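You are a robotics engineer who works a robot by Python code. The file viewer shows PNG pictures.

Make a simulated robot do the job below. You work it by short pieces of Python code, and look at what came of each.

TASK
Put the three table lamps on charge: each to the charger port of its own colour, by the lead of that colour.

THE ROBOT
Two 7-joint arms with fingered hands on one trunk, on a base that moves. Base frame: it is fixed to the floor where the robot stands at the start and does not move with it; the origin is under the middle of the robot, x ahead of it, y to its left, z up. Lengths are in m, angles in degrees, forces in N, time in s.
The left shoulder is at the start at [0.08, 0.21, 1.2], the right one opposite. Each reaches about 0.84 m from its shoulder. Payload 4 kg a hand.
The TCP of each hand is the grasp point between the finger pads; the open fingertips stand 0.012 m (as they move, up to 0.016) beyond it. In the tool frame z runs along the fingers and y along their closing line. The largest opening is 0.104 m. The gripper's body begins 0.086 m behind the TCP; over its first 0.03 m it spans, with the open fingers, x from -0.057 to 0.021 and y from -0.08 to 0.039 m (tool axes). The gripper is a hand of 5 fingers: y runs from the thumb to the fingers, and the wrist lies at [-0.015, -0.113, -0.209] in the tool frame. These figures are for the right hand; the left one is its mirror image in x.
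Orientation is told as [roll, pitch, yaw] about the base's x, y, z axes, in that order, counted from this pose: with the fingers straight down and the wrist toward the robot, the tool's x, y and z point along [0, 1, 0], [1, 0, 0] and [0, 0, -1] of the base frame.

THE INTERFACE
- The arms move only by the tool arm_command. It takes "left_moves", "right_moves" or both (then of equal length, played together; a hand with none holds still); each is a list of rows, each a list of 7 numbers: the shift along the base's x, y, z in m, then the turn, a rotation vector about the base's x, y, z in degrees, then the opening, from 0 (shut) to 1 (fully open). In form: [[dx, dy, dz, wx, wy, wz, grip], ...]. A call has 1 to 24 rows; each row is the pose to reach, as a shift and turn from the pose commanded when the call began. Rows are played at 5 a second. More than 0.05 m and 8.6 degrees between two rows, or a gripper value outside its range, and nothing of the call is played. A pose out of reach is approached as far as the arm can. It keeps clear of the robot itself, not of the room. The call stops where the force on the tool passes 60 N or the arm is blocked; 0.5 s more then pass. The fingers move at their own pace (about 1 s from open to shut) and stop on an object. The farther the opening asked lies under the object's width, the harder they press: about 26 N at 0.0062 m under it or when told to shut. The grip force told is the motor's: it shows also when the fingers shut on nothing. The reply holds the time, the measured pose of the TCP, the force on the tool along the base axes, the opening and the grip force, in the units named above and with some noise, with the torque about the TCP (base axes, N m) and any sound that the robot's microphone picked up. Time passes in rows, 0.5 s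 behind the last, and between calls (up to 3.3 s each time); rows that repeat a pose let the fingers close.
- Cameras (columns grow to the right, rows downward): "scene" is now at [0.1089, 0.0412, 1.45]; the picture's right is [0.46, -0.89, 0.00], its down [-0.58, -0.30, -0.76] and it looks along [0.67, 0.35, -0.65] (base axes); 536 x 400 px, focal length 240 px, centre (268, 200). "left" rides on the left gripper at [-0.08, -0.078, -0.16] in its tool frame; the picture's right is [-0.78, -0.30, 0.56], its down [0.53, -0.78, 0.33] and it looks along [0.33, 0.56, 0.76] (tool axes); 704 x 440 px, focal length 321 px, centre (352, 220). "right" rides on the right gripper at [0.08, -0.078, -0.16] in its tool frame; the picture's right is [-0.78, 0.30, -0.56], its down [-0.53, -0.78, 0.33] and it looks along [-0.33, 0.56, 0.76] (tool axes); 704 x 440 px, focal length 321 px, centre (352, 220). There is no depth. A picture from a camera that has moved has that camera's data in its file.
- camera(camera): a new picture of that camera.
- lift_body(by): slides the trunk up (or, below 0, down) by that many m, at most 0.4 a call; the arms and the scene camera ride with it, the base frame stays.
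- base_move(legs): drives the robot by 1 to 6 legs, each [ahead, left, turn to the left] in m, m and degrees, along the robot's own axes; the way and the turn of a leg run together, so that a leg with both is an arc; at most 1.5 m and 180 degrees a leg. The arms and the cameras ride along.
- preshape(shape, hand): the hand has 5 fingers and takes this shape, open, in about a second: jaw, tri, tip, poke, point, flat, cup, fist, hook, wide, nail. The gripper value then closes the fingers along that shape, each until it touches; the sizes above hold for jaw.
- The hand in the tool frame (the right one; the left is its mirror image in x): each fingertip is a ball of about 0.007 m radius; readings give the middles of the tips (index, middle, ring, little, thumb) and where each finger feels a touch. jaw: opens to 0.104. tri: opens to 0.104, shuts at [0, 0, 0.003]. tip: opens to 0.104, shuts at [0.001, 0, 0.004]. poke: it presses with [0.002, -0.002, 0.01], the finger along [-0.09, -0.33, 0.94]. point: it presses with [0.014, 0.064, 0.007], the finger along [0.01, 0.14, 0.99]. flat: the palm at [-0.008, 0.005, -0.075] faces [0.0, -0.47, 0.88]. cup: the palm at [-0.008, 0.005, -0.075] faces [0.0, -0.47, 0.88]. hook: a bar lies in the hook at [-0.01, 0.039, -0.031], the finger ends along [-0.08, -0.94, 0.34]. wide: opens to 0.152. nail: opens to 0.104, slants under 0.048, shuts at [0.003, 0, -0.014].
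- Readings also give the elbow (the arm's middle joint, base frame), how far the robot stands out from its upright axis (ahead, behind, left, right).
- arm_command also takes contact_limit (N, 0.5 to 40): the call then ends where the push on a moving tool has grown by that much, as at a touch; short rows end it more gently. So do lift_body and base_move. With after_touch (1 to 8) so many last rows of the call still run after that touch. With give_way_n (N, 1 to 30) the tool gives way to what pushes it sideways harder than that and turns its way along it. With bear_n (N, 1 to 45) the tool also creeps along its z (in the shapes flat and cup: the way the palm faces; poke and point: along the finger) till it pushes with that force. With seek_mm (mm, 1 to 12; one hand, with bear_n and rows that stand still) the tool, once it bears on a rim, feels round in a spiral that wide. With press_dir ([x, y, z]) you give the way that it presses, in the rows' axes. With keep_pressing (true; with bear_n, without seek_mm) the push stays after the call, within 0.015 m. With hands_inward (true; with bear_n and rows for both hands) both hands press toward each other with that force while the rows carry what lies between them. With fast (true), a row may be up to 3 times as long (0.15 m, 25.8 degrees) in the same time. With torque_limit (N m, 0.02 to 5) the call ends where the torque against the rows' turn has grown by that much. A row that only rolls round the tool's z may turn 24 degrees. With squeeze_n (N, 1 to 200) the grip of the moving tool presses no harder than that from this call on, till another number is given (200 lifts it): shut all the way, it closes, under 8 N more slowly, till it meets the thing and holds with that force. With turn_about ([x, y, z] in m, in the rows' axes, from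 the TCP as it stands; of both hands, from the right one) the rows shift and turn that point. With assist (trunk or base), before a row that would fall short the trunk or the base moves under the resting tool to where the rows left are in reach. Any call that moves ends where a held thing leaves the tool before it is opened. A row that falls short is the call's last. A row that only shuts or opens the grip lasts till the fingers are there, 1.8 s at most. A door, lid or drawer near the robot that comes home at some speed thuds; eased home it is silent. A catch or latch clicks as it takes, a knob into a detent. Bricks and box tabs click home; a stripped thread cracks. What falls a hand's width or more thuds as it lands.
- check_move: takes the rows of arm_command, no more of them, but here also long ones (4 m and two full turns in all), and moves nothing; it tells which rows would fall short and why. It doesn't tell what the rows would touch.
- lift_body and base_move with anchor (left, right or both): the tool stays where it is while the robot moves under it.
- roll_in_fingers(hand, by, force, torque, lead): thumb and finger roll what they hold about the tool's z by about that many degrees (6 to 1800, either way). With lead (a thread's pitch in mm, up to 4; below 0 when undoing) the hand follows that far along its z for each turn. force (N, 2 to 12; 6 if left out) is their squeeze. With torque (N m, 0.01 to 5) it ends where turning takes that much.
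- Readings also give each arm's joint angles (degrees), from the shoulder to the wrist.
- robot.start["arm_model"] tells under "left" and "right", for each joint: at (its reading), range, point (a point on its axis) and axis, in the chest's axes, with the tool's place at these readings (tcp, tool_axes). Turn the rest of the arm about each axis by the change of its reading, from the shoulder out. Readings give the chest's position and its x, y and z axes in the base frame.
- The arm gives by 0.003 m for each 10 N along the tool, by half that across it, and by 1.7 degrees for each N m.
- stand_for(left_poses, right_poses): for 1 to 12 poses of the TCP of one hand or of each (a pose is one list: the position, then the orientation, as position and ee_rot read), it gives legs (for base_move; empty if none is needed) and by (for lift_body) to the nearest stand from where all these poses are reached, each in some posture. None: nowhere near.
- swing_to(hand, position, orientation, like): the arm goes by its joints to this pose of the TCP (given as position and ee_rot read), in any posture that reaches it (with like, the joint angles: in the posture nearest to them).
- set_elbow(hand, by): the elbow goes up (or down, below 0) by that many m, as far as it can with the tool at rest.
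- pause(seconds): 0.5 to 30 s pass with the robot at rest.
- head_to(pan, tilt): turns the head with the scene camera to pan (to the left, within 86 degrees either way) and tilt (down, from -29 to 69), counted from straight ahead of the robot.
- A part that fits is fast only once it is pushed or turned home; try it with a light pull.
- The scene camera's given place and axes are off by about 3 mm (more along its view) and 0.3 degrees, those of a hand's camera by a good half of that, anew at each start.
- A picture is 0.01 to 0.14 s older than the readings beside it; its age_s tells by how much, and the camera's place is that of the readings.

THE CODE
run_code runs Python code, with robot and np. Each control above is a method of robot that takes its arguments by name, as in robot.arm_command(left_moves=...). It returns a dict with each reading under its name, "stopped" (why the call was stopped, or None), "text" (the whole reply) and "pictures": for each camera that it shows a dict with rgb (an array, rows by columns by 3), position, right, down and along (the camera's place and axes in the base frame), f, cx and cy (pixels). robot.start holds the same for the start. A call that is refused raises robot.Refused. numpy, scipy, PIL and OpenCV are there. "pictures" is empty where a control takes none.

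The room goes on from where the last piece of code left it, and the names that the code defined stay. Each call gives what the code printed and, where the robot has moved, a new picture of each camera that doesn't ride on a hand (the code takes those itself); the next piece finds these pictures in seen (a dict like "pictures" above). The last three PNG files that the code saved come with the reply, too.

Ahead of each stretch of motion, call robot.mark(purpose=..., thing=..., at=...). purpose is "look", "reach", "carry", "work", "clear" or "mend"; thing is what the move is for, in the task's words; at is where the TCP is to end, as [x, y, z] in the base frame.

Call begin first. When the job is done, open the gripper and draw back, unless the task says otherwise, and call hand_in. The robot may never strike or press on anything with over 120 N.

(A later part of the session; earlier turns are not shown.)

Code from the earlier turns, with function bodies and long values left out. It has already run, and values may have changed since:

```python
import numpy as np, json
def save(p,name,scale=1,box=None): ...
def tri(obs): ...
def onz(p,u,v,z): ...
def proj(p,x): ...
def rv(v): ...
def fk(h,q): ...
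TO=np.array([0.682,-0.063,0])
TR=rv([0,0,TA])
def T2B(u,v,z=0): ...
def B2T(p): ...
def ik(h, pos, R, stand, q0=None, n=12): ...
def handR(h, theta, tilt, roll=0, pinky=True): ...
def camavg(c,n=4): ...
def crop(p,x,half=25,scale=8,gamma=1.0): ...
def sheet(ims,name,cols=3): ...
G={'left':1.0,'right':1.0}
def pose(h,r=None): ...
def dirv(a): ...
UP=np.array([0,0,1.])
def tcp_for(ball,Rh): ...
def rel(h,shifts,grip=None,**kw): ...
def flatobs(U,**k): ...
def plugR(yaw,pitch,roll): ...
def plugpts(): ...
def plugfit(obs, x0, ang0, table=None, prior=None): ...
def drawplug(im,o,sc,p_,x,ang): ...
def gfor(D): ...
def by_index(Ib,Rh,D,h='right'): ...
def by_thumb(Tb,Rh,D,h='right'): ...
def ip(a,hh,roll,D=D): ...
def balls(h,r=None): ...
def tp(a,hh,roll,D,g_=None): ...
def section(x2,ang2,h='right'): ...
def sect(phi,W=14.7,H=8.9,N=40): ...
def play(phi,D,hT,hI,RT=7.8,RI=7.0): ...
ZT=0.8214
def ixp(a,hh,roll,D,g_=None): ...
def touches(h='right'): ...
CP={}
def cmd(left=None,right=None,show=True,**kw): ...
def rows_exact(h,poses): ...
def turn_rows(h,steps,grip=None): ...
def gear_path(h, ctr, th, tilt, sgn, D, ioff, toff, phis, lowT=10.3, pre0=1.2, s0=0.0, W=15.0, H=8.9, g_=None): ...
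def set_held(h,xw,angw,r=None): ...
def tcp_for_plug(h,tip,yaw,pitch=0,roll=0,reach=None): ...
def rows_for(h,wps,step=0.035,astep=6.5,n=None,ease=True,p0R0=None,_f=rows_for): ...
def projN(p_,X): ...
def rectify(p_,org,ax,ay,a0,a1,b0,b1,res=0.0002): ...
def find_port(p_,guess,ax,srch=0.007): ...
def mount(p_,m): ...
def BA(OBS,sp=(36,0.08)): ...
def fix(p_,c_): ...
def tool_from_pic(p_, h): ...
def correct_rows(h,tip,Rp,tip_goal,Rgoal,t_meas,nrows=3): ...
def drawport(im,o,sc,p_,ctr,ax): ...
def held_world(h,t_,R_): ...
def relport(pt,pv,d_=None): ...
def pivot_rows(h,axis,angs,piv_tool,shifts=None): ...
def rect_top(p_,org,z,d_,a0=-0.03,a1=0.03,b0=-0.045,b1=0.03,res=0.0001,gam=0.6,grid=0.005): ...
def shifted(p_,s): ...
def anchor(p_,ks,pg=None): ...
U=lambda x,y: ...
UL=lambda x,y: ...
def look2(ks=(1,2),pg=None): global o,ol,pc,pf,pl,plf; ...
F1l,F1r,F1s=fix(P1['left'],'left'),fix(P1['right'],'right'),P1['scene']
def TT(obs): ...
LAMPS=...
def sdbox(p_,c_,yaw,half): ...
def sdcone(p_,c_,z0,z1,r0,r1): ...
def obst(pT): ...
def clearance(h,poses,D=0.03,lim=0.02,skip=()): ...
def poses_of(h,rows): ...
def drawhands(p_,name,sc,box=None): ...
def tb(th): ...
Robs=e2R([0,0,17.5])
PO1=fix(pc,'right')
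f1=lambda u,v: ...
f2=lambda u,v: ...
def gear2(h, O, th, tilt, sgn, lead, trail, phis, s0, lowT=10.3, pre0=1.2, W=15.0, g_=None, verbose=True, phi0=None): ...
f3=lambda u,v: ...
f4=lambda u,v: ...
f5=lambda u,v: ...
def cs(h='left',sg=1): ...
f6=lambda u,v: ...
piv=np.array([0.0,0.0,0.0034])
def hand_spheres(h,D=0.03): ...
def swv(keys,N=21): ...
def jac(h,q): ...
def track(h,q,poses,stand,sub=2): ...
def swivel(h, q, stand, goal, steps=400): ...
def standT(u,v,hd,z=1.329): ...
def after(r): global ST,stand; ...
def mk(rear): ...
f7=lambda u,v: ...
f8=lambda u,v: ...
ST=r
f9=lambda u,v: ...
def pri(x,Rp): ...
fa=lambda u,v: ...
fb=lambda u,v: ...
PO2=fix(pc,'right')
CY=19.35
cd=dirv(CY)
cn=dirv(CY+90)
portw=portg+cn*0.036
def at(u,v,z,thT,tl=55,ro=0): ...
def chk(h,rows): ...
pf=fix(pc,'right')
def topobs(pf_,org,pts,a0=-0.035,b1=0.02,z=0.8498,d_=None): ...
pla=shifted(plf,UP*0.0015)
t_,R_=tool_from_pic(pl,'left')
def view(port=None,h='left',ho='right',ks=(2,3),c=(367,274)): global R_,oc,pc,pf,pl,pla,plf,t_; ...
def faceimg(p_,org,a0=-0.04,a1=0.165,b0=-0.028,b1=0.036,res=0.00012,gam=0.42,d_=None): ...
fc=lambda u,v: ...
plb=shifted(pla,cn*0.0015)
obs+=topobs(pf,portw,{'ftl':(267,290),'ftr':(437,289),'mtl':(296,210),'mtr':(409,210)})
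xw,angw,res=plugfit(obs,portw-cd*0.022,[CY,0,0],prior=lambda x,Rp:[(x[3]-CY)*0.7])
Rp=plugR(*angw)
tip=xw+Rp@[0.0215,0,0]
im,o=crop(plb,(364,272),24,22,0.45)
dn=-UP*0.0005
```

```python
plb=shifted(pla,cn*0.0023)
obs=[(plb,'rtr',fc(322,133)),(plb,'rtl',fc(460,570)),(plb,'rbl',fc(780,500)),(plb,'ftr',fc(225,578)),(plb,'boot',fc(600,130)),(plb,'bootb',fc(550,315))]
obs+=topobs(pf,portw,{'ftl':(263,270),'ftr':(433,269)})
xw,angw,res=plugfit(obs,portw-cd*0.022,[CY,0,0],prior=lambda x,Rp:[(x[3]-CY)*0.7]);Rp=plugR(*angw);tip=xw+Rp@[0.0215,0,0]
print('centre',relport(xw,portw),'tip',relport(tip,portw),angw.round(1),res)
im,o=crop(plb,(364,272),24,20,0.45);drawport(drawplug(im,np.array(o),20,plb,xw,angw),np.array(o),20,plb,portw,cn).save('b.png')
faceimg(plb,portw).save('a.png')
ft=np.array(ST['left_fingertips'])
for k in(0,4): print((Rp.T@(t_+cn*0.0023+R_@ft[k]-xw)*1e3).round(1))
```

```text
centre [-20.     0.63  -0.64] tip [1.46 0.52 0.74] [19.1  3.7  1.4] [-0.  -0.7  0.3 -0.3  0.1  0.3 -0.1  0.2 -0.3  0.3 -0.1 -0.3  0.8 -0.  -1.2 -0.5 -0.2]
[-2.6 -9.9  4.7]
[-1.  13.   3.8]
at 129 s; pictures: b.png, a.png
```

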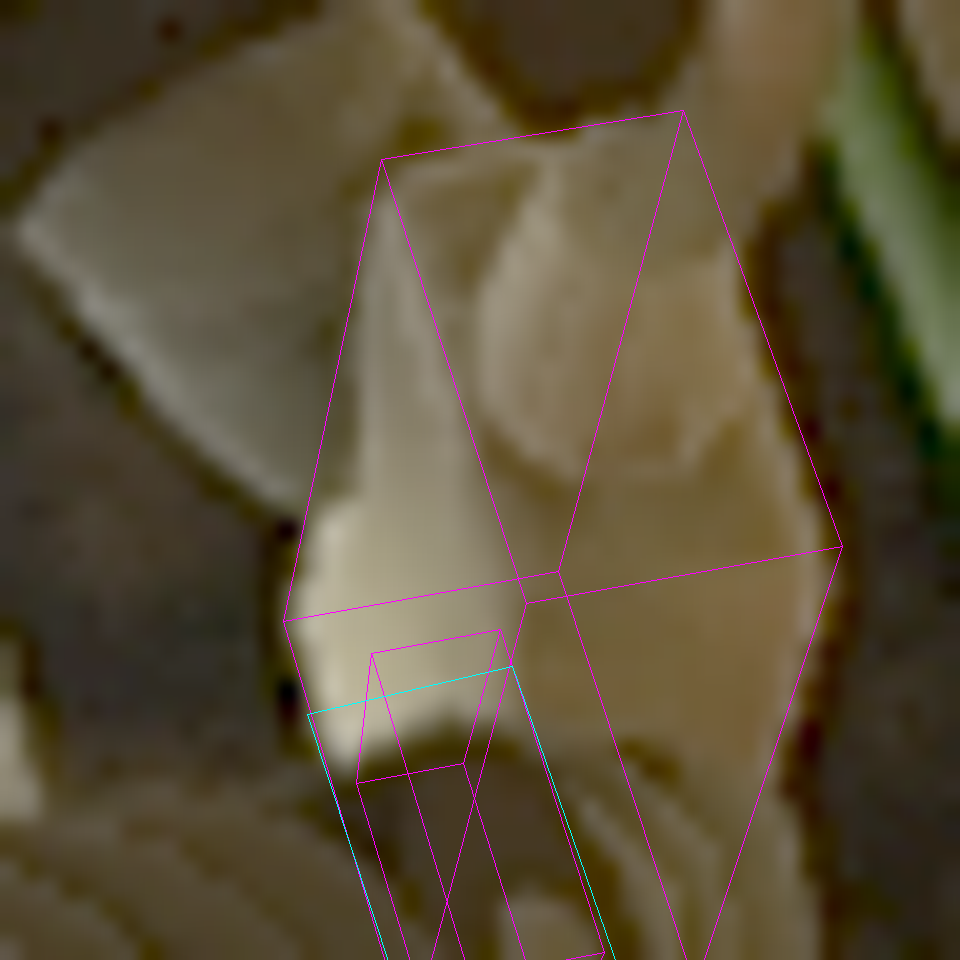

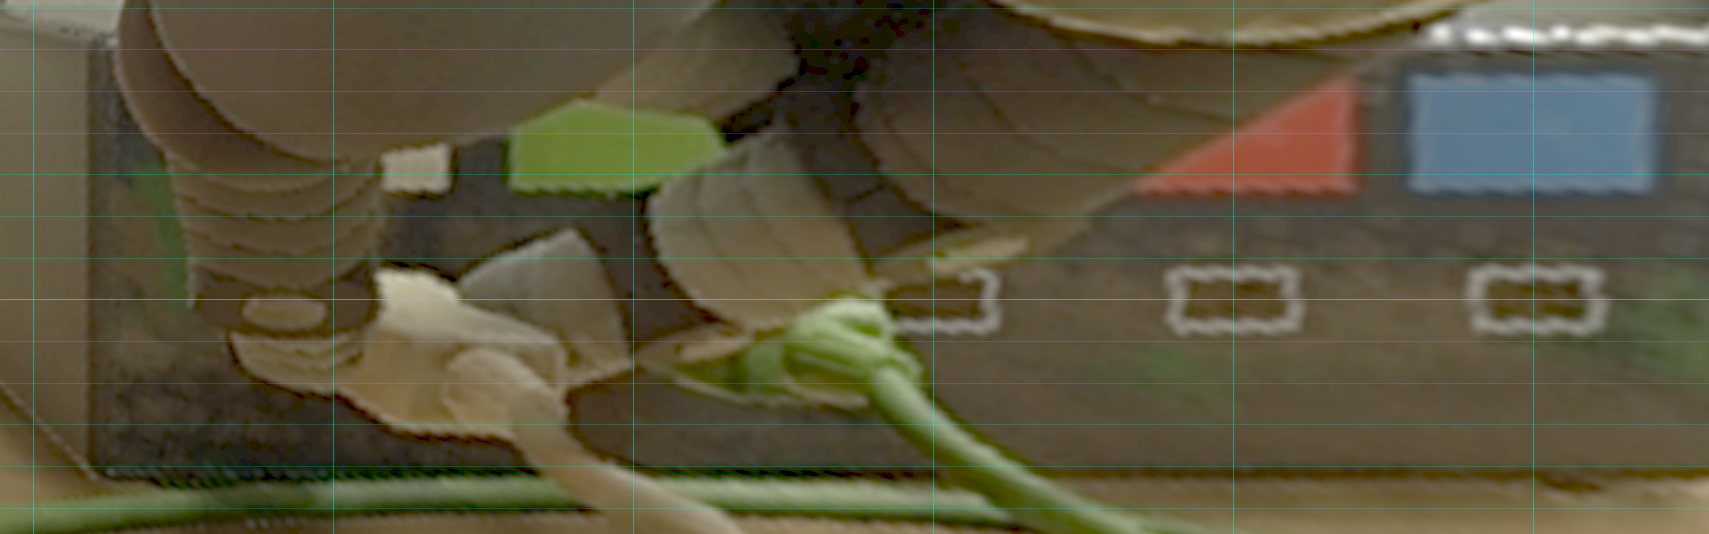

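```python
pr_=T2B(0.203,0.278,0.876+0.014)
robot.mark(purpose='reach',thing="charger (hold it down)",at=[float(x) for x in pr_])
rows=rows_for('right',[(pr_+UP*0.006,Robs,0.0)],step=0.035)
print(len(rows),clearance('right',poses_of('right',rows),lim=0.03))
hl=hand_spheres('left');tl_,Rl_=pose('left');Xl=tl_+hl[:,:3]@Rl_.T
hr=hand_spheres('right');Xr=pr_+hr[:,:3]@Robs.T
print('hand-hand',(np.linalg.norm(Xl[:,None]-Xr[None],axis=2)-hl[:,3][:,None]-hr[:,3][None]).min())
r=cmd(right=rows,squeeze_n=6)
robot.mark(purpose='work',thing="charger (hold it down)",at=[float(x) for x in pr_])
r=cmd(right=[[0,0,0,0,0,0,0.0]]*4,bear_n=14,keep_pressing=True)
```

```text
6 {'charger': (0.008, 'itip', 5)}
hand-hand 0.03469908117623248
t 130.9 stopped: None {}
  right [0.7901, 0.2631, 0.8945] [0.1, 0.2, 17.5] F [0.2, 0.1, 0.6] T [-0.01, 0.0, -0.02] w 0.0001 gf 6.2
     q [-39.6, 37.2, 10.4, 54.7, -27.1, -60.4, 36.7] elbowT [-0.171  0.105  1.082] tips [0.0017, 0.0039, 0.0041] [0.0002, -0.0071, 0.0027]
   >> left_touch: [[-0.0006, 0.0071, 0.0026], -, -, -, [0.0009, -0.01, 0.0026]]
   >> right joints allow a turn about the tool's z of: [50.0, -100.0]
t 132.2 stopped: None {}
  right [0.792, 0.2648, 0.8895] [0.4, -0.1, 17.7] F [-2.4, -1.4, 15.2] T [-0.11, 0.19, 0.03] w 0.0001 gf 5.7
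     q [-39.3, 37.4, 10.3, 52.8, -27.3, -58.5, 37.3] elbowT [-0.167  0.11   1.083] tips [0.0017, 0.0019, 0.004] [-0.0023, -0.0079, 0.0028]
   >> left_mean force: [-0.46, 0.26, 0.13]
   >> left_touch: [[-0.0012, 0.0072, 0.0029], -, -, -, [0.0001, -0.01, 0.0037]]
   >> right_mean force: [-1.8, -1.37, 9.1]
   >> right_still pressing with: 14
   >> right_touch: [-, -, -, -, [0.0008, -0.0085, 0.0102]]
   >> right joints allow a turn about the tool's z of: [50.0, -90.0]
at 132 s; pictures: scene
```

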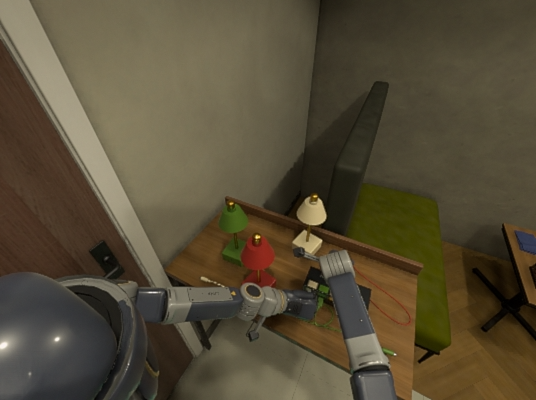

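```python
robot.mark(purpose='work',thing="white lead's flat plug into the white charger port",at=[float(x) for x in CP['left'][0]+cd*0.007])
up=UP*0.0008
r=rel('left',[up*0.5+cd*0.001,up+cd*0.002,up+cd*0.004,up+cd*0.006,up+cd*0.008,up+cd*0.010,up+cd*0.0115],contact_limit=11,squeeze_n=16)
```

```text
t 134.4 stopped: stopped in row 7 (left hand): the force on the tool changed by as much as was asked; the commanded pose now lies on the row's line, as far along as the tool got {}
  left [0.7059, 0.2737, 0.8497] [51.0, -1.6, -74.5] F [-2.5, 1.0, 0.7] T [0.0, 0.01, 0.0] w 0.009 gf 16.2
     q [63.5, 45.8, -122.1, 79.8, -35.9, 3.9, 15.5] elbowT [-0.21   0.625  1.129] tips [-0.0009, 0.0103, 0.0035] [-0.0012, -0.0105, 0.0031]
   >> left_touch: [[-0.0005, 0.0073, 0.0034], -, -, -, [-0.0015, -0.0098, 0.0027]]
   >> right_still pressing with: 14
   >> right_touch: [-, -, -, -, [0.001, -0.0097, 0.011]]
   >> left joints allow a turn about the tool's z of: [40.0, -40.0]
   >> stopped in row 7 (left hand): the force on the tool changed by as much as was asked; the commanded pose now lies on the row's line, as far along as the tool got
at 134 s; pictures: scene
```

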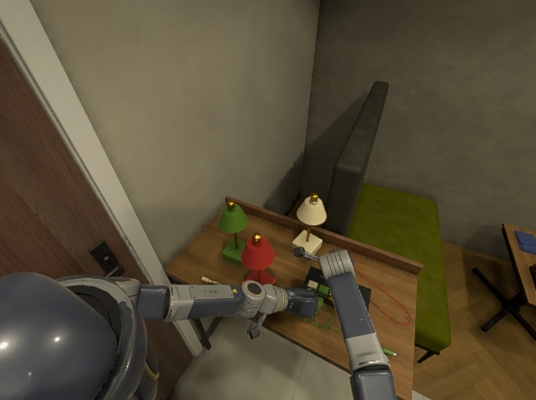

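```python
view()
```

```text
[(array([ 0.96, -1.39]), np.float64(18.5)), (array([ 0.75, -1.44]), np.float64(15.4))]
(343, 250)
at 136 s; pictures: a.png
```

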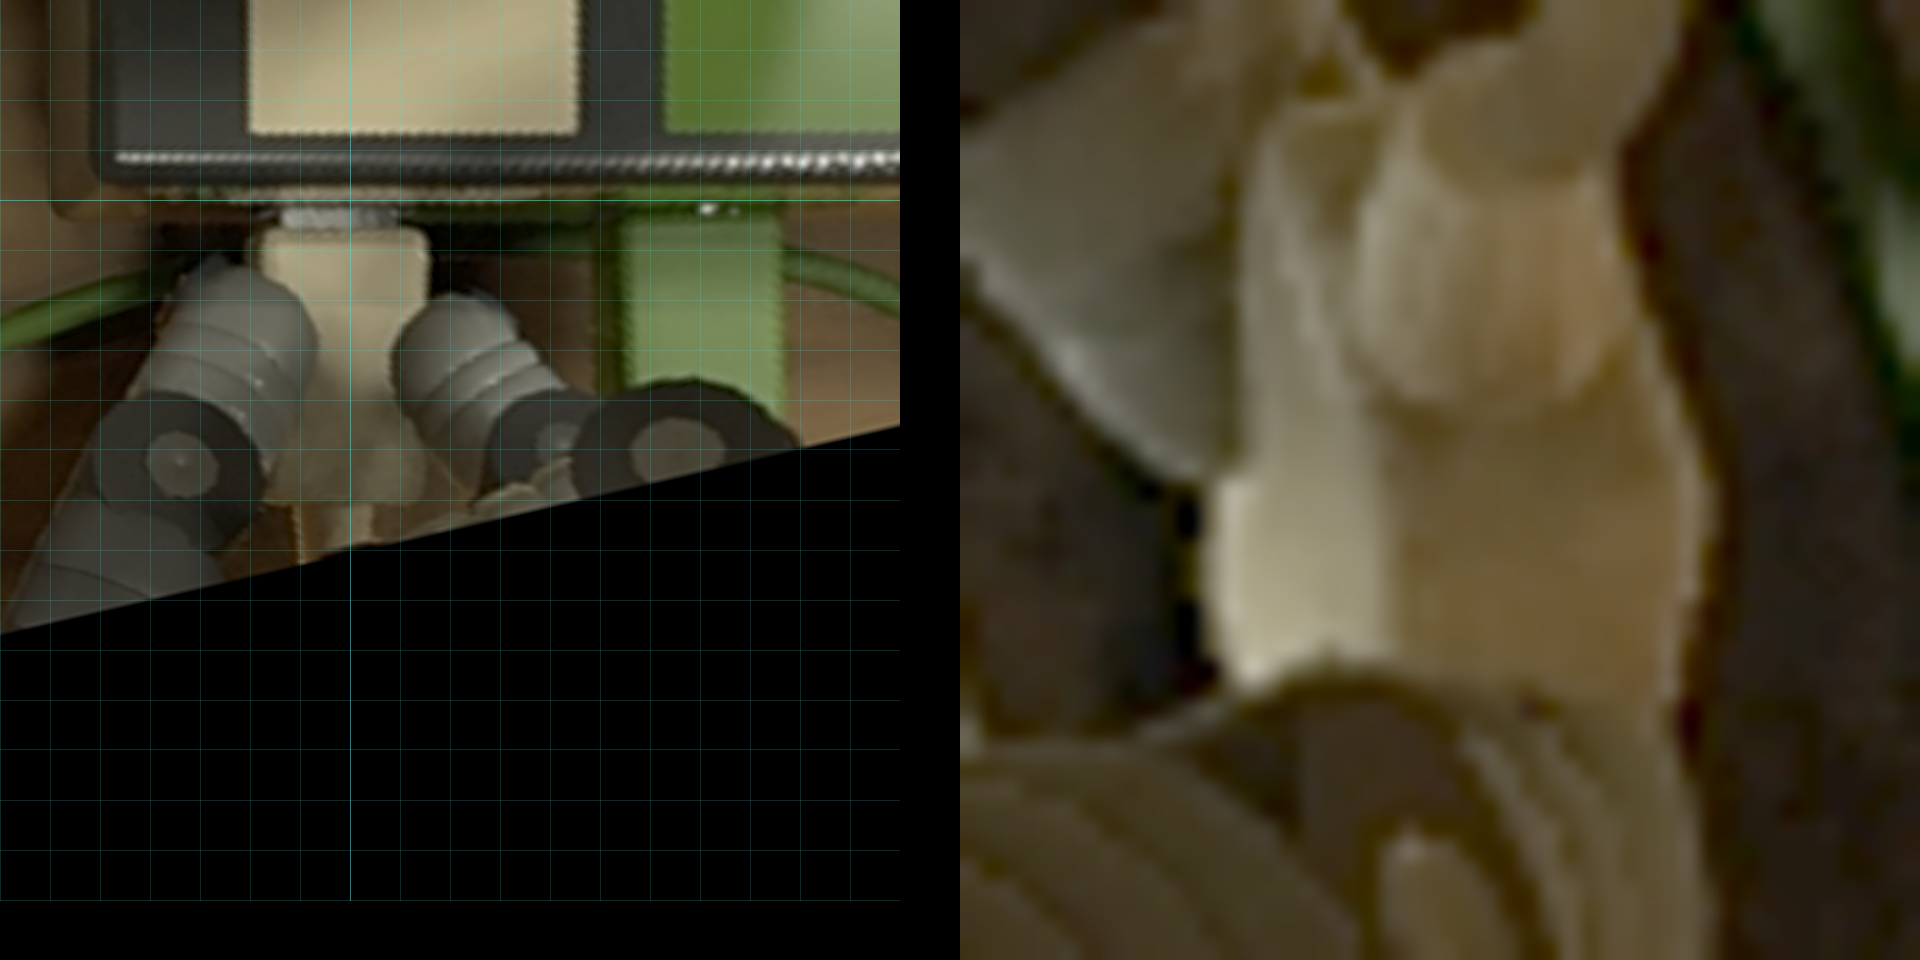

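```python
r=rel('left',[cd*x for x in (0.002,0.004,0.006,0.0075,0.009,0.010)],contact_limit=14,squeeze_n=22)
print([l for l in r['text'].split('\n') if 'heard' in l or 'sound' in l])
```

```text
t 139.6 stopped: None {'heard': 'snap'}
  left [0.7093, 0.2747, 0.8508] [50.6, -1.8, -74.8] F [-12.3, -1.3, -1.9] T [0.08, 0.07, 0.1] w 0.0084 gf 21.8
     q [61.9, 46.5, -121.4, 79.0, -35.2, 4.3, 16.2] elbowT [-0.207  0.626  1.129] tips [-0.002, 0.0094, 0.0023] [-0.0019, -0.0115, 0.003]
   >> left_touch: [[-0.0019, 0.0078, 0.0029], -, -, -, [-0.0019, -0.0099, 0.0032]]
   >> right_still pressing with: 14
   >> right_touch: [-, -, -, -, [0.0011, -0.0059, 0.0083]]
   >> left joints allow a turn about the tool's z of: [40.0, -50.0]
   >> heard: snap
['heard: snap']
at 140 s; pictures: scene
```

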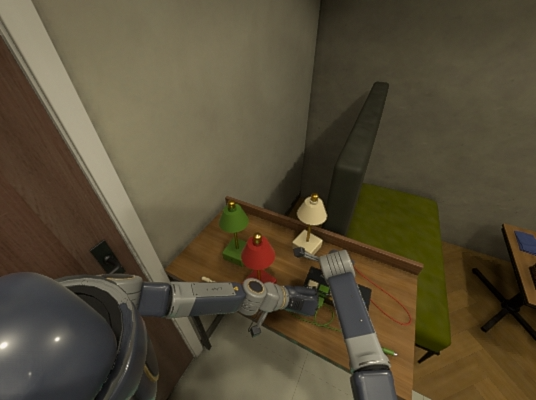

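```python
pc=camavg('right',6);pf=fix(pc,'right')
rect_top(pf,portw,0.8498,cd,a0=-0.02,a1=0.05,b0=-0.025,b1=0.012,res=0.00005,gam=0.55).save('a.png')
```

```text
at 141 s; pictures: a.png
```

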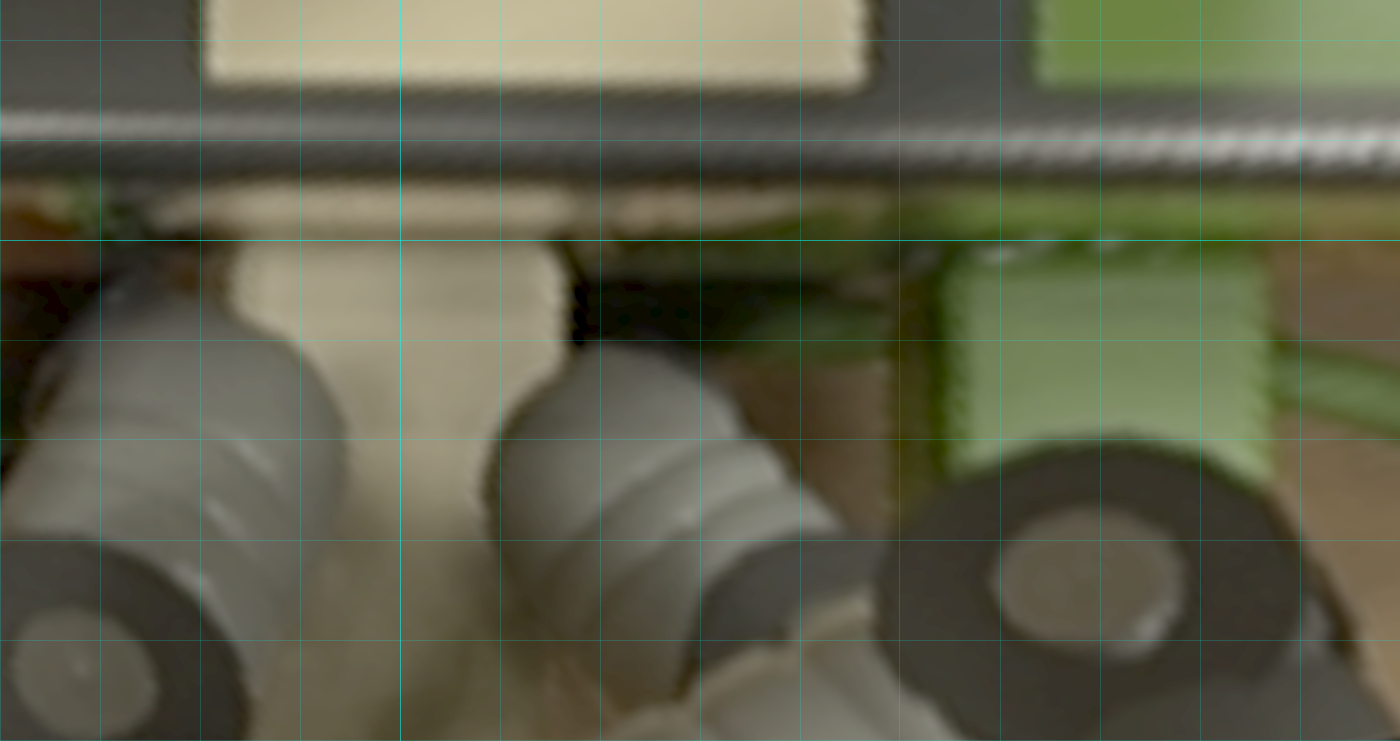

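```python
robot.mark(purpose='work',thing="white lead's flat plug (light pull to check)",at=[float(x) for x in pose('left')[0]-cd*0.003])
r=rel('left',[-cd*x for x in (0.004,0.0075,0.0095,0.0105,0.0105,0.0105)],squeeze_n=5)
```

```text
t 142.9 stopped: None {}
  left [0.7075, 0.2747, 0.8509] [50.9, -1.7, -74.6] F [2.0, 1.0, -0.9] T [-0.01, 0.0, 0.01] w 0.0085 gf 4.6
     q [63.5, 45.9, -122.1, 79.9, -35.7, 4.0, 15.4] elbowT [-0.214  0.629  1.128] tips [-0.0011, 0.011, 0.0038] [0.0009, -0.0121, 0.0034]
   >> left_mean force: [1.63, 0.53, -1.69]
   >> left_touch: [[-0.0011, 0.0071, 0.0037], -, -, -, [0.0012, -0.0089, 0.0028]]
   >> right_mean force: [-2.35, -0.28, 13.41]
   >> right_still pressing with: 14
   >> right_touch: [-, -, -, -, [0.0015, -0.0088, 0.01]]
   >> left joints allow a turn about the tool's z of: [40.0, -40.0]
at 143 s; pictures: scene
```

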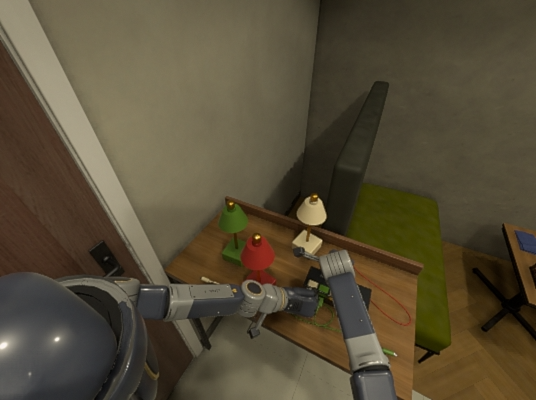

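```python
pc=camavg('right',6);pf=fix(pc,'right')
rect_top(pf,portw,0.8498,cd,a0=-0.02,a1=0.05,b0=-0.025,b1=0.012,res=0.00005,gam=0.55).save('a.png')
ps=camavg('scene',6);save(ps,'c.png',5,(150,180,400,350))
```

```text
at 145 s; pictures: a.png, c.png
```

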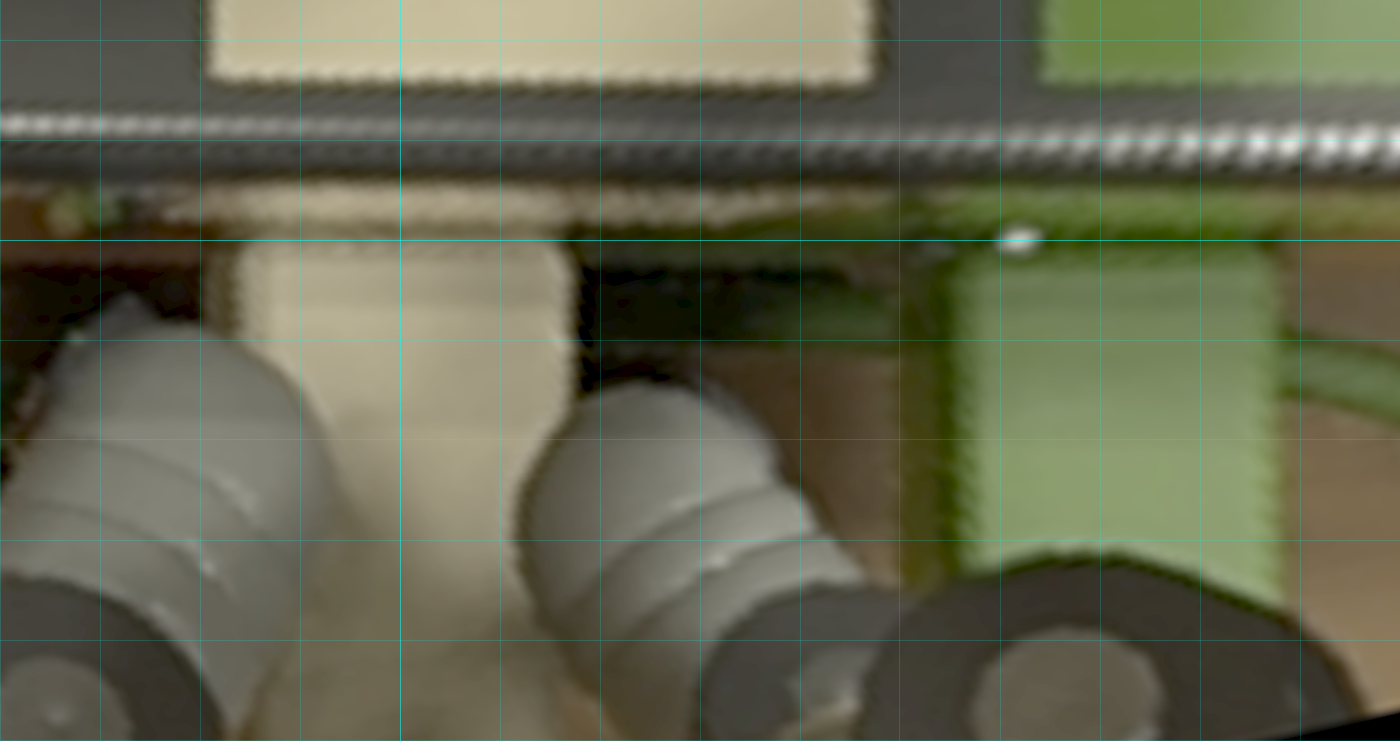

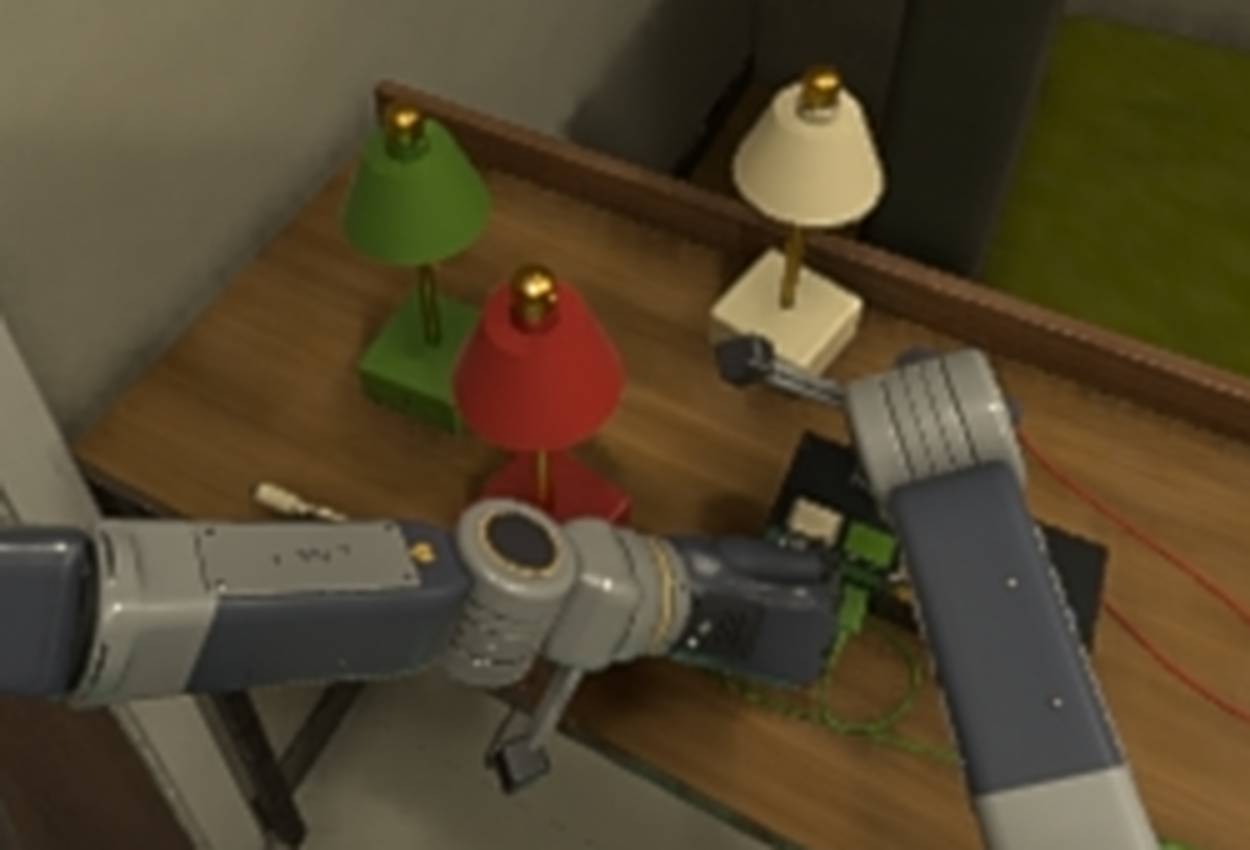

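```python
PS2=ps
for nm,(x_,y_) in {'tip':(245,487),'front':(258,491),'rear':(295,506),'boot':(308,510)}.items(): print(nm,B2T(onz(ps,150+x_/5,180+y_/5,ZT+0.006)))
print([np.round(fk('left',ST['left_joint angles'])[2][i],3) for i in(0,1,3,5)])
ims=[]
gs=T2B(0.292,0.407,0.843)
for p_ in (PO1,PO2,pf,F1l,F1r):
    u=proj(p_,gs);print(u.round(0),B2T(p_['position']))
    im,o=crop(p_,gs,16,14,0.8);print(o);ims.append(im)
sheet(ims,'a.png',3)
```

```text
tip [0.027  0.6783 0.8274]
front [0.0288 0.6682 0.8274]
rear [0.0315 0.6381 0.8274]
boot [0.0333 0.6283 0.8274]
[array([0.077, 0.208, 0.071]), array([0.077, 0.208, 0.001]), array([ 0.162,  0.416, -0.2  ]), array([ 0.35 ,  0.225, -0.337])]
[148. 144.] [0.1132 0.3164 1.1777]
(132, 128)
[149. 145.] [0.1123 0.3171 1.1784]
(133, 129)
[212. 105.] [0.1265 0.3592 1.0485]
(196, 89)
[563. 153.] [0.0337 0.5523 1.3705]
(547, 137)
[155. 191.] [0.0621 0.3086 1.4043]
(139, 175)
at 145 s; pictures: a.png
```

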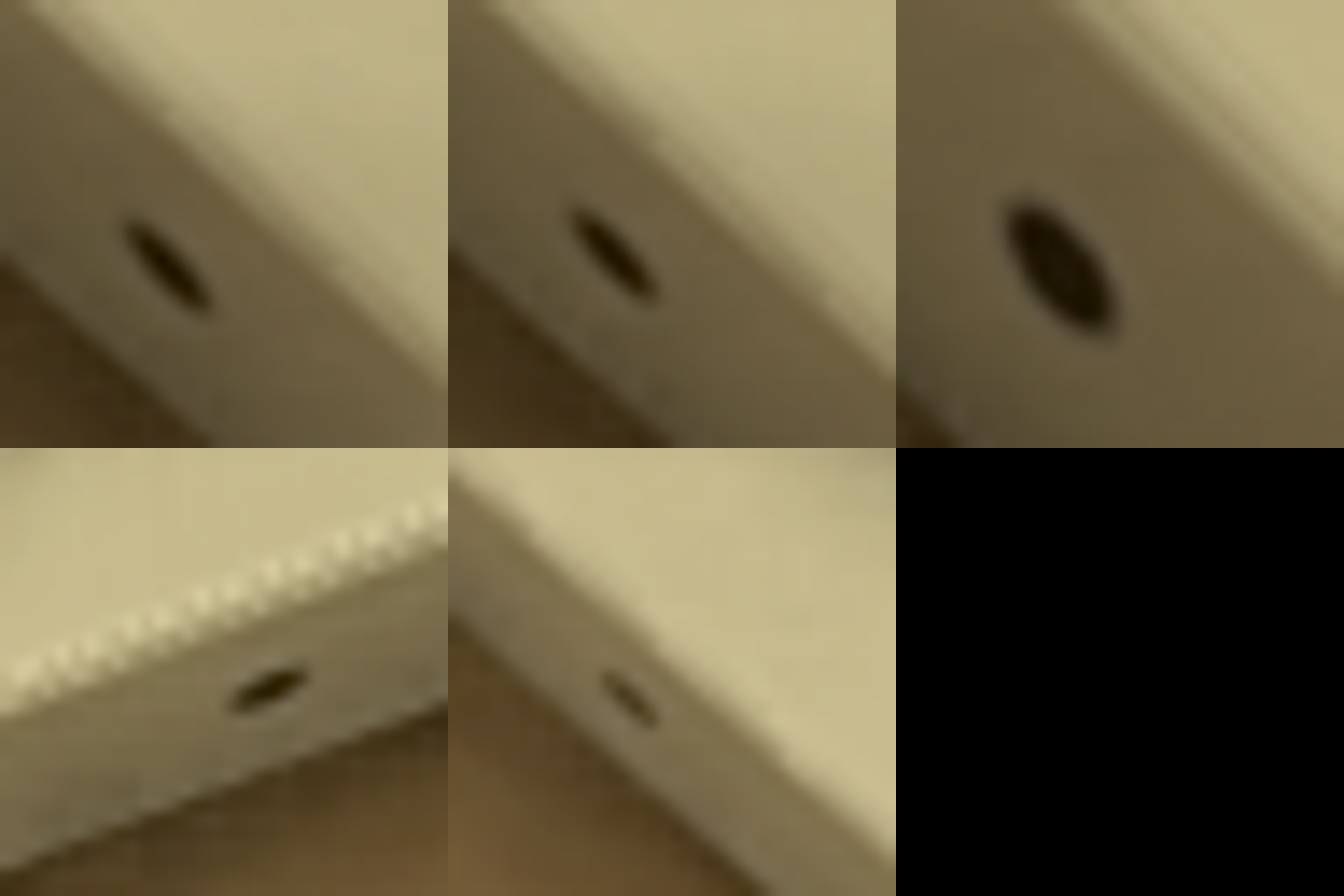

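```python
PO3=pf
ob=[(PO1,132+168/14,128+267/14),(PO2,133+166/14,129+255/14),(PO3,196+164/14,89+270/14),(F1l,547+270/14,137+243/14),(F1r,139+182/14,175+252/14)]
X,res=tri(ob);print(X,B2T(X),res)
for p_,u,v in ob: print(B2T(onz(p_,u,v,0.8445)))
sockw=onz(*ob[2],0.8445)
dW=dirv(3.0)
sheet([rect_top(p_,sockw,0.8645,dW,a0=-0.06,a1=0.06,b0=-0.03,b1=0.11,res=0.0002,gam=0.9,grid=0.01) for p_ in (PO3,PO2,F1l)],'a.png')
```

```text
[0.8312 0.4106 0.8468] [0.2847 0.4068 0.8468] [0.0005, 0.0005, 0.0006, 0.0006, 0.001]
[0.2856 0.407  0.8445]
[0.2863 0.4079 0.8445]
[0.2857 0.4072 0.8445]
[0.2854 0.4058 0.8445]
[0.2866 0.4078 0.8445]
at 145 s; pictures: a.png
```

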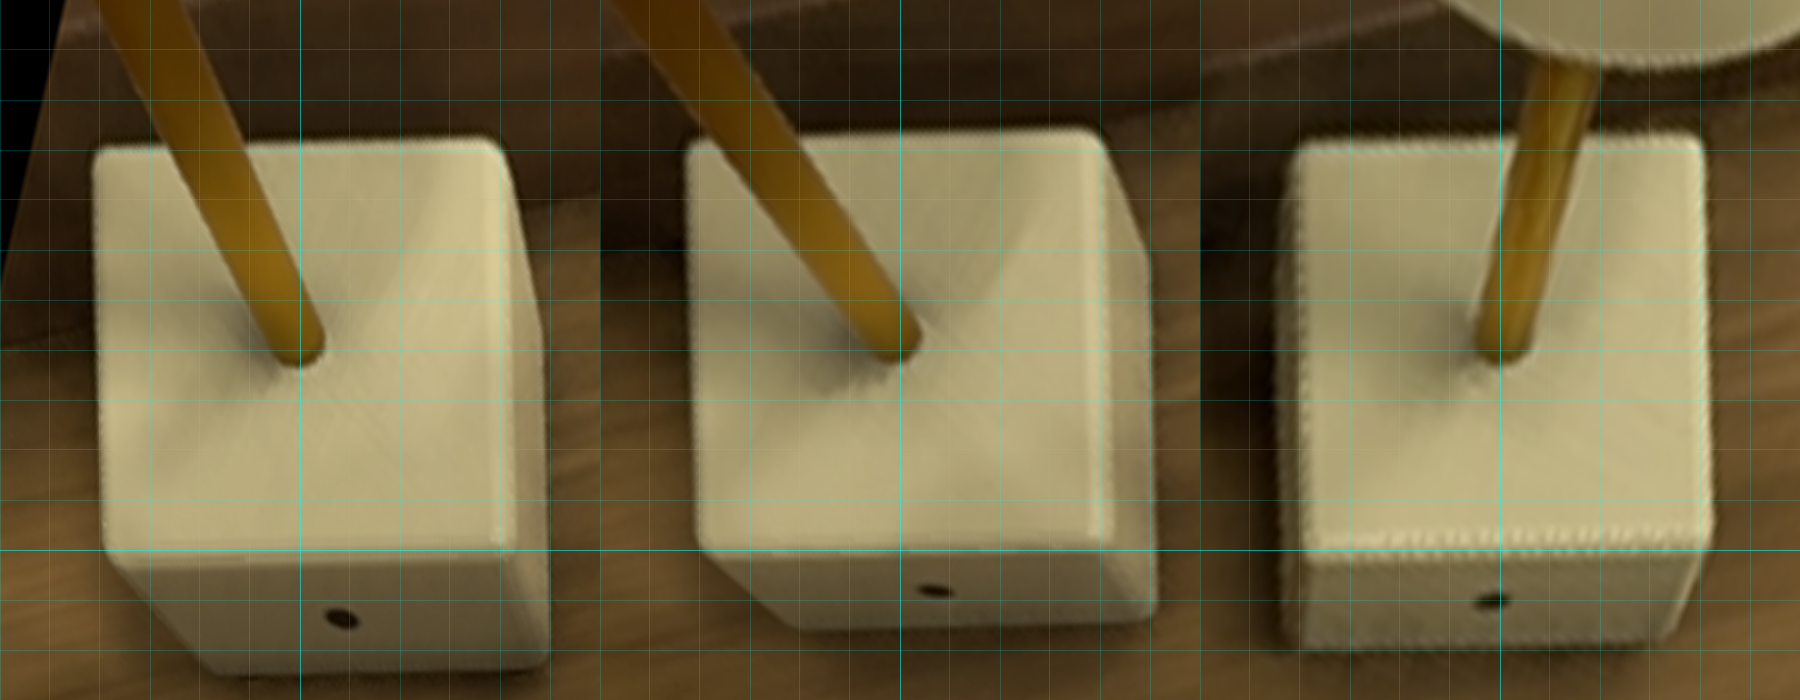

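```python
LAMPS['white']={'c':(0.326,0.398),'yaw':-12.9};LAMPS['green']={'c':(0.175,0.616),'yaw':0.5};LAMPS['red']={'c':(0.092,0.477),'yaw':-14.5}
def obst(pT):
    o_={}
    for k,l in LAMPS.items():
        zr=0.99 if k=='green' else 1.0
        o_[k+' shade']=np.minimum(sdcone(pT,l['c'],zr,zr+0.066,0.053,0.028),sdcone(pT,l['c'],zr+0.06,zr+0.098,0.015,0.013))
        o_[k+' stem']=np.hypot(np.linalg.norm(pT[:,:2]-np.array(l['c']),axis=1),np.maximum(pT[:,2]-1.0,0))-0.005
        o_[k+' base']=sdbox(pT,(*l['c'],0.843),l['yaw'],(0.042,0.042,0.0216))
    o_['charger']=sdbox(pT,(0.182,0.247,0.849),1.85,(0.04,0.099,0.028))
    o_['table']=sdbox(pT,(0.21,0.409,0.805),0,(0.21,0.409,0.0164))
    o_['rail']=sdbox(pT,(0.40,0.409,0.84),0,(0.012,0.409,0.025))
    o_['wall']=0.828-pT[:,1]
    o_['handle']=sdbox(pT,(-0.18,0.80,1.02),0,(0.075,0.035,0.015))
    return o_
sockw=T2B(0.2856,0.4072,0.845);dW=dirv(4.6);sockg=T2B(0.1335,0.6156,0.845)
def hp(h,u,v,z,thT,tl,ro=0):
    R_=handR(h,tb(thT),tl,ro);return (T2B(u,v,z)-R_@piv,R_)
def armclear(h,q,stand):
    Rc=rv([0,0,stand[2]]);c=np.array([stand[0],stand[1],stand[3]]);pts=fk(h,q)[2]
    e,w_=Rc@pts[3]+c,Rc@pts[5]+c;X=np.array([e+(w_-e)*f for f in np.linspace(0,1,9)])
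    o_={k:round(float(v_.min()-0.058),3) for k,v_ in obst((X-TO)@TR).items()}
    return {k:v_ for k,v_ in o_.items() if v_<0.03}
tw=B2T(sockw-dW*0.016);tg_=B2T(sockg-dirv(18)*0.016)
tests=[('left','pick',hp('left',0.03,0.651,0.83,95,35)),('left','place',hp('left',0.09,0.18,0.83,0,35)),
('right','pick',hp('right',0.088,0.18,0.83,0,50)),('right','white50',hp('right',tw[0],tw[1],0.847,-12.9,50)),('right','white55',hp('right',tw[0],tw[1],0.847,-12.9,57)),('right','green',hp('right',tg_[0],tg_[1],0.847,0.5,50)),('right','green r15',hp('right',tg_[0],tg_[1],0.847,0.5,50,-15))]
for h,k,(p_,R_) in tests:
    print(h,k,clearance(h,[(p_,R_)],D=0.026,lim=0.025))
    for st in (standT(-0.373,0.21,0,1.329),standT(-0.373,0.21,0,1.22),standT(-0.32,0.24,0,1.25)):
        so=ik(h,p_,R_,st,ST[h+'_joint angles'],3);print('    ',[(q_.tolist(),e_[:].tolist(),armclear(h,q_,st)) for q_,e_ in so[:1]])
```

```text
left pick {'table': (0.011, 'iDIP', 0)}
     [([84.0, 56.0, -132.0, 88.0, -11.0, -56.0, 61.0], [-0.28, 0.68, 1.17], {})]
     [([88.0, 67.0, -124.0, 107.0, 2.0, -65.0, 49.0], [-0.3, 0.7, 1.12], {})]
     [([90.0, 66.0, -138.0, 112.0, -9.0, -69.0, 61.0], [-0.26, 0.73, 1.14], {})]
left place {'table': (0.011, 'iDIP', 0)}
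     [([26.0, 55.0, -123.0, 79.0, -4.0, -18.0, 23.0], [-0.08, 0.54, 1.17], {})]
     [([26.0, 74.0, -123.0, 97.0, 13.0, -26.0, 23.0], [-0.04, 0.56, 1.15], {})]
     [([23.0, 63.0, -123.0, 99.0, 3.0, -36.0, 25.0], [0.0, 0.57, 1.13], {'red shade': 0.016})]
right pick {'table': (0.008, 'iDIP', 0)}
     [([-45.0, -8.0, 24.0, 82.0, 53.0, -28.0, -122.0], [-0.34, -0.04, 1.03], {})]
     [([-45.0, -8.0, 25.0, 103.0, 34.0, -44.0, -99.0], [-0.34, -0.04, 0.93], {})]
     [([-36.0, -21.0, 16.0, 106.0, 43.0, -36.0, -108.0], [-0.35, -0.04, 0.98], {})]
right white50 {'white base': (0.008, 'ttip', 0), 'charger': (0.012, 'thenar', 0)}
     []
     [([-37.0, 50.0, -12.0, 34.0, -14.0, -26.0, -36.0], [-0.12, 0.13, 1.01], {})]
     [([-33.0, 36.0, -19.0, 52.0, -16.0, -31.0, -31.0], [-0.1, 0.11, 1.0], {})]
right white55 {'white base': (0.008, 'ttip', 0), 'charger': (0.011, 'thenar', 0), 'table': (0.021, 'camera', 0)}
     []
     [([-37.0, 48.0, -18.0, 34.0, -30.0, -23.0, -20.0], [-0.12, 0.12, 1.0], {'red shade': 0.027})]
     [([-35.0, 34.0, -18.0, 51.0, -32.0, -27.0, -21.0], [-0.12, 0.11, 0.99], {'red shade': 0.029})]
right green {'green base': (0.008, 'ttip', 0), 'red shade': (0.022, 'wrist', 0)}
     []
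     []
     [([-61.0, 51.0, -22.0, 26.0, -32.0, -29.0, -3.0], [-0.13, 0.22, 1.05], {'red shade': 0.02})]
right green r15 {'green base': (0.008, 'ttip', 0), 'table': (0.019, 'iDIP', 0)}
     []
     []
     []
at 145 s; pictures: none, as the robot has not moved
```

```python
CP['left']=(pose('left')[0]-cd*0.001,CP['left'][1]);CP['right']=pose('right')
tl_,Rl_=CP['left'];ga=gfor(0.032);gb=gfor(0.034)
pre=[(tl_+cd*0.001,Rl_,ga),(tl_+cd*0.001+UP*0.002,Rl_,ga),(tl_-cd*0.003+UP*0.012,Rl_,ga)]
wps=[hp('left',0.085,0.335,0.895,4,48,10)+(gb,),hp('left',0.015,0.41,0.905,18,42,22)+(gb,),hp('left',-0.005,0.50,0.905,42,38,24)+(gb,),hp('left',0.01,0.60,0.89,75,35,10)+(gb,),hp('left',0.03,0.65,0.862,95,35,0)+(gb,)]
gs_=G['left'];G['left']=ga
r2=rows_for('left',wps,step=0.032,astep=7.5,n=19,p0R0=pre[-1][:2]);G['left']=gs_
rl=rows_exact('left',pre+[(pre[-1][0]+np.array(w[:3]),rv(w[3:6])@Rl_,w[6]) for w in r2])
print(clearance('left',poses_of('left',rl)[3:],lim=0.03))
tr_,Rr_=CP['right']
wr=[(tr_+UP*0.035,Rr_,0.05),hp('right',0.15,0.16,0.965,-50,20)+(0.15,),hp('right',0.10,0.045,0.93,-5,45)+(gb,)]
rr=rows_for('right',wr,step=0.03,astep=7,n=22)
print(clearance('right',poses_of('right',rr)[2:],lim=0.03))
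def hh(rl,rr):
    hl=hand_spheres('left');hr=hand_spheres('right');m=[]
    for (a,Ra),(b,Rb) in zip(poses_of('left',rl),poses_of('right',rr)):
        m.append((np.linalg.norm((a+hl[:,:3]@Ra.T)[:,None]-(b+hr[:,:3]@Rb.T)[None],axis=2)-hl[:,3][:,None]-hr[:,3][None]).min())
    return round(min(m),3),int(np.argmin(m))
print(hh(rl,rr))
def chk2(rl,rr): return robot.check_move(left_moves=[[float(x) for x in w] for w in rl],right_moves=[[float(x) for x in w] for w in rr])['text'].split('fingertips')[0][:400]
print(chk2(rl,rr))
```

```text
{'red shade': (0.007, 'MCP', 10), 'charger': (0.015, 'ttip', 0)}
{}
(np.float64(0.034), 0)
every row is in reach
left
at 147 s; pictures: scene
```

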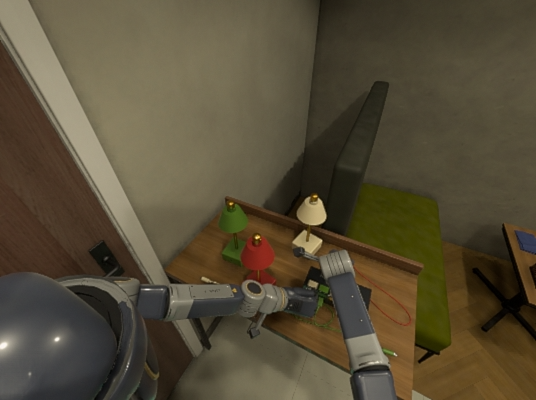

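```python
wps=[hp('left',0.085,0.335,0.885,4,49,10)+(gb,),hp('left',0.005,0.41,0.882,18,45,22)+(gb,),hp('left',-0.012,0.50,0.88,42,43,24)+(gb,),hp('left',0.005,0.60,0.875,75,38,10)+(gb,),hp('left',0.03,0.65,0.86,95,35,0)+(gb,)]
gs_=G['left'];G['left']=ga
r2=rows_for('left',wps,step=0.032,astep=7.5,n=19,p0R0=pre[-1][:2]);G['left']=gs_
rl=rows_exact('left',pre+[(pre[-1][0]+np.array(w[:3]),rv(w[3:6])@Rl_,w[6]) for w in r2])
cl=clearance('left',poses_of('left',rl)[3:],lim=0.035);s=chk2(rl,rr);print(cl,s)
if s.startswith('every') and cl.get('red shade',(1,))[0]>0.02:
    robot.mark(purpose='reach',thing="white lead's round plug",at=[float(x) for x in wps[-1][0]])
    r=cmd(left=rl,right=rr,squeeze_n=5)
```

```text
{'red shade': (0.03, 'MCP', 11), 'charger': (0.015, 'ttip', 0)} every row is in reach
left 
t 154.3 stopped: None {}
  left [0.5154, 0.5651, 0.8605] [35.1, 0.6, 22.7] F [-0.2, -1.1, -0.1] T [-0.02, 0.0, 0.0] w 0.0163 gf 0.0
     q [89.5, 54.1, -126.7, 94.0, -9.6, -58.5, 49.1] elbowT [-0.313  0.667  1.161] tips [-0.0001, 0.0155, 0.0035] [0.0003, -0.0186, 0.0036]
  right [0.7595, 0.0077, 0.9239] [-45.6, 0.0, 102.4] F [0.4, 0.3, -0.1] T [-0.04, 0.02, -0.02] w 0.018 gf 0.0
     q [-7.8, -5.7, 19.6, 101.0, 49.6, -63.6, -121.7] elbowT [-0.346  0.     1.036] tips [0.0007, 0.0167, 0.0034] [0.0001, -0.0168, 0.0027]
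   >> left joints allow a turn about the tool's z of: [50.0, -160.0]
   >> right joints allow a turn about the tool's z of: [80.0, -110.0]
at 154 s; pictures: scene
```

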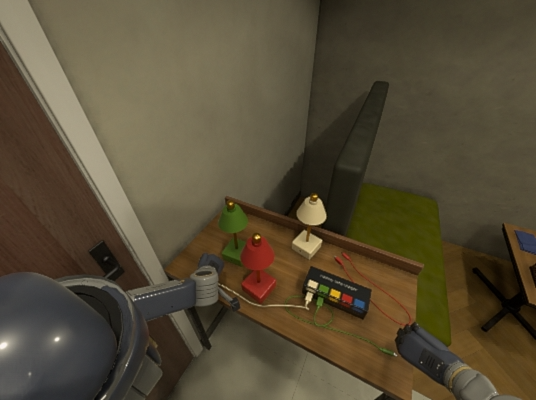

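```python
pl=camavg('left',5);plf=fix(pl,'left');save(pl,'a.png',1.8)
im,o=crop(plf,T2B(0.03,0.653,ZT+0.005),45,11,0.6);im.save('b.png');print(o)
ps=camavg('scene',6);save(ps,'c.png',4,(150,180,450,400))
```

```text
(356, 230)
at 154 s; pictures: a.png, b.png, c.png
```

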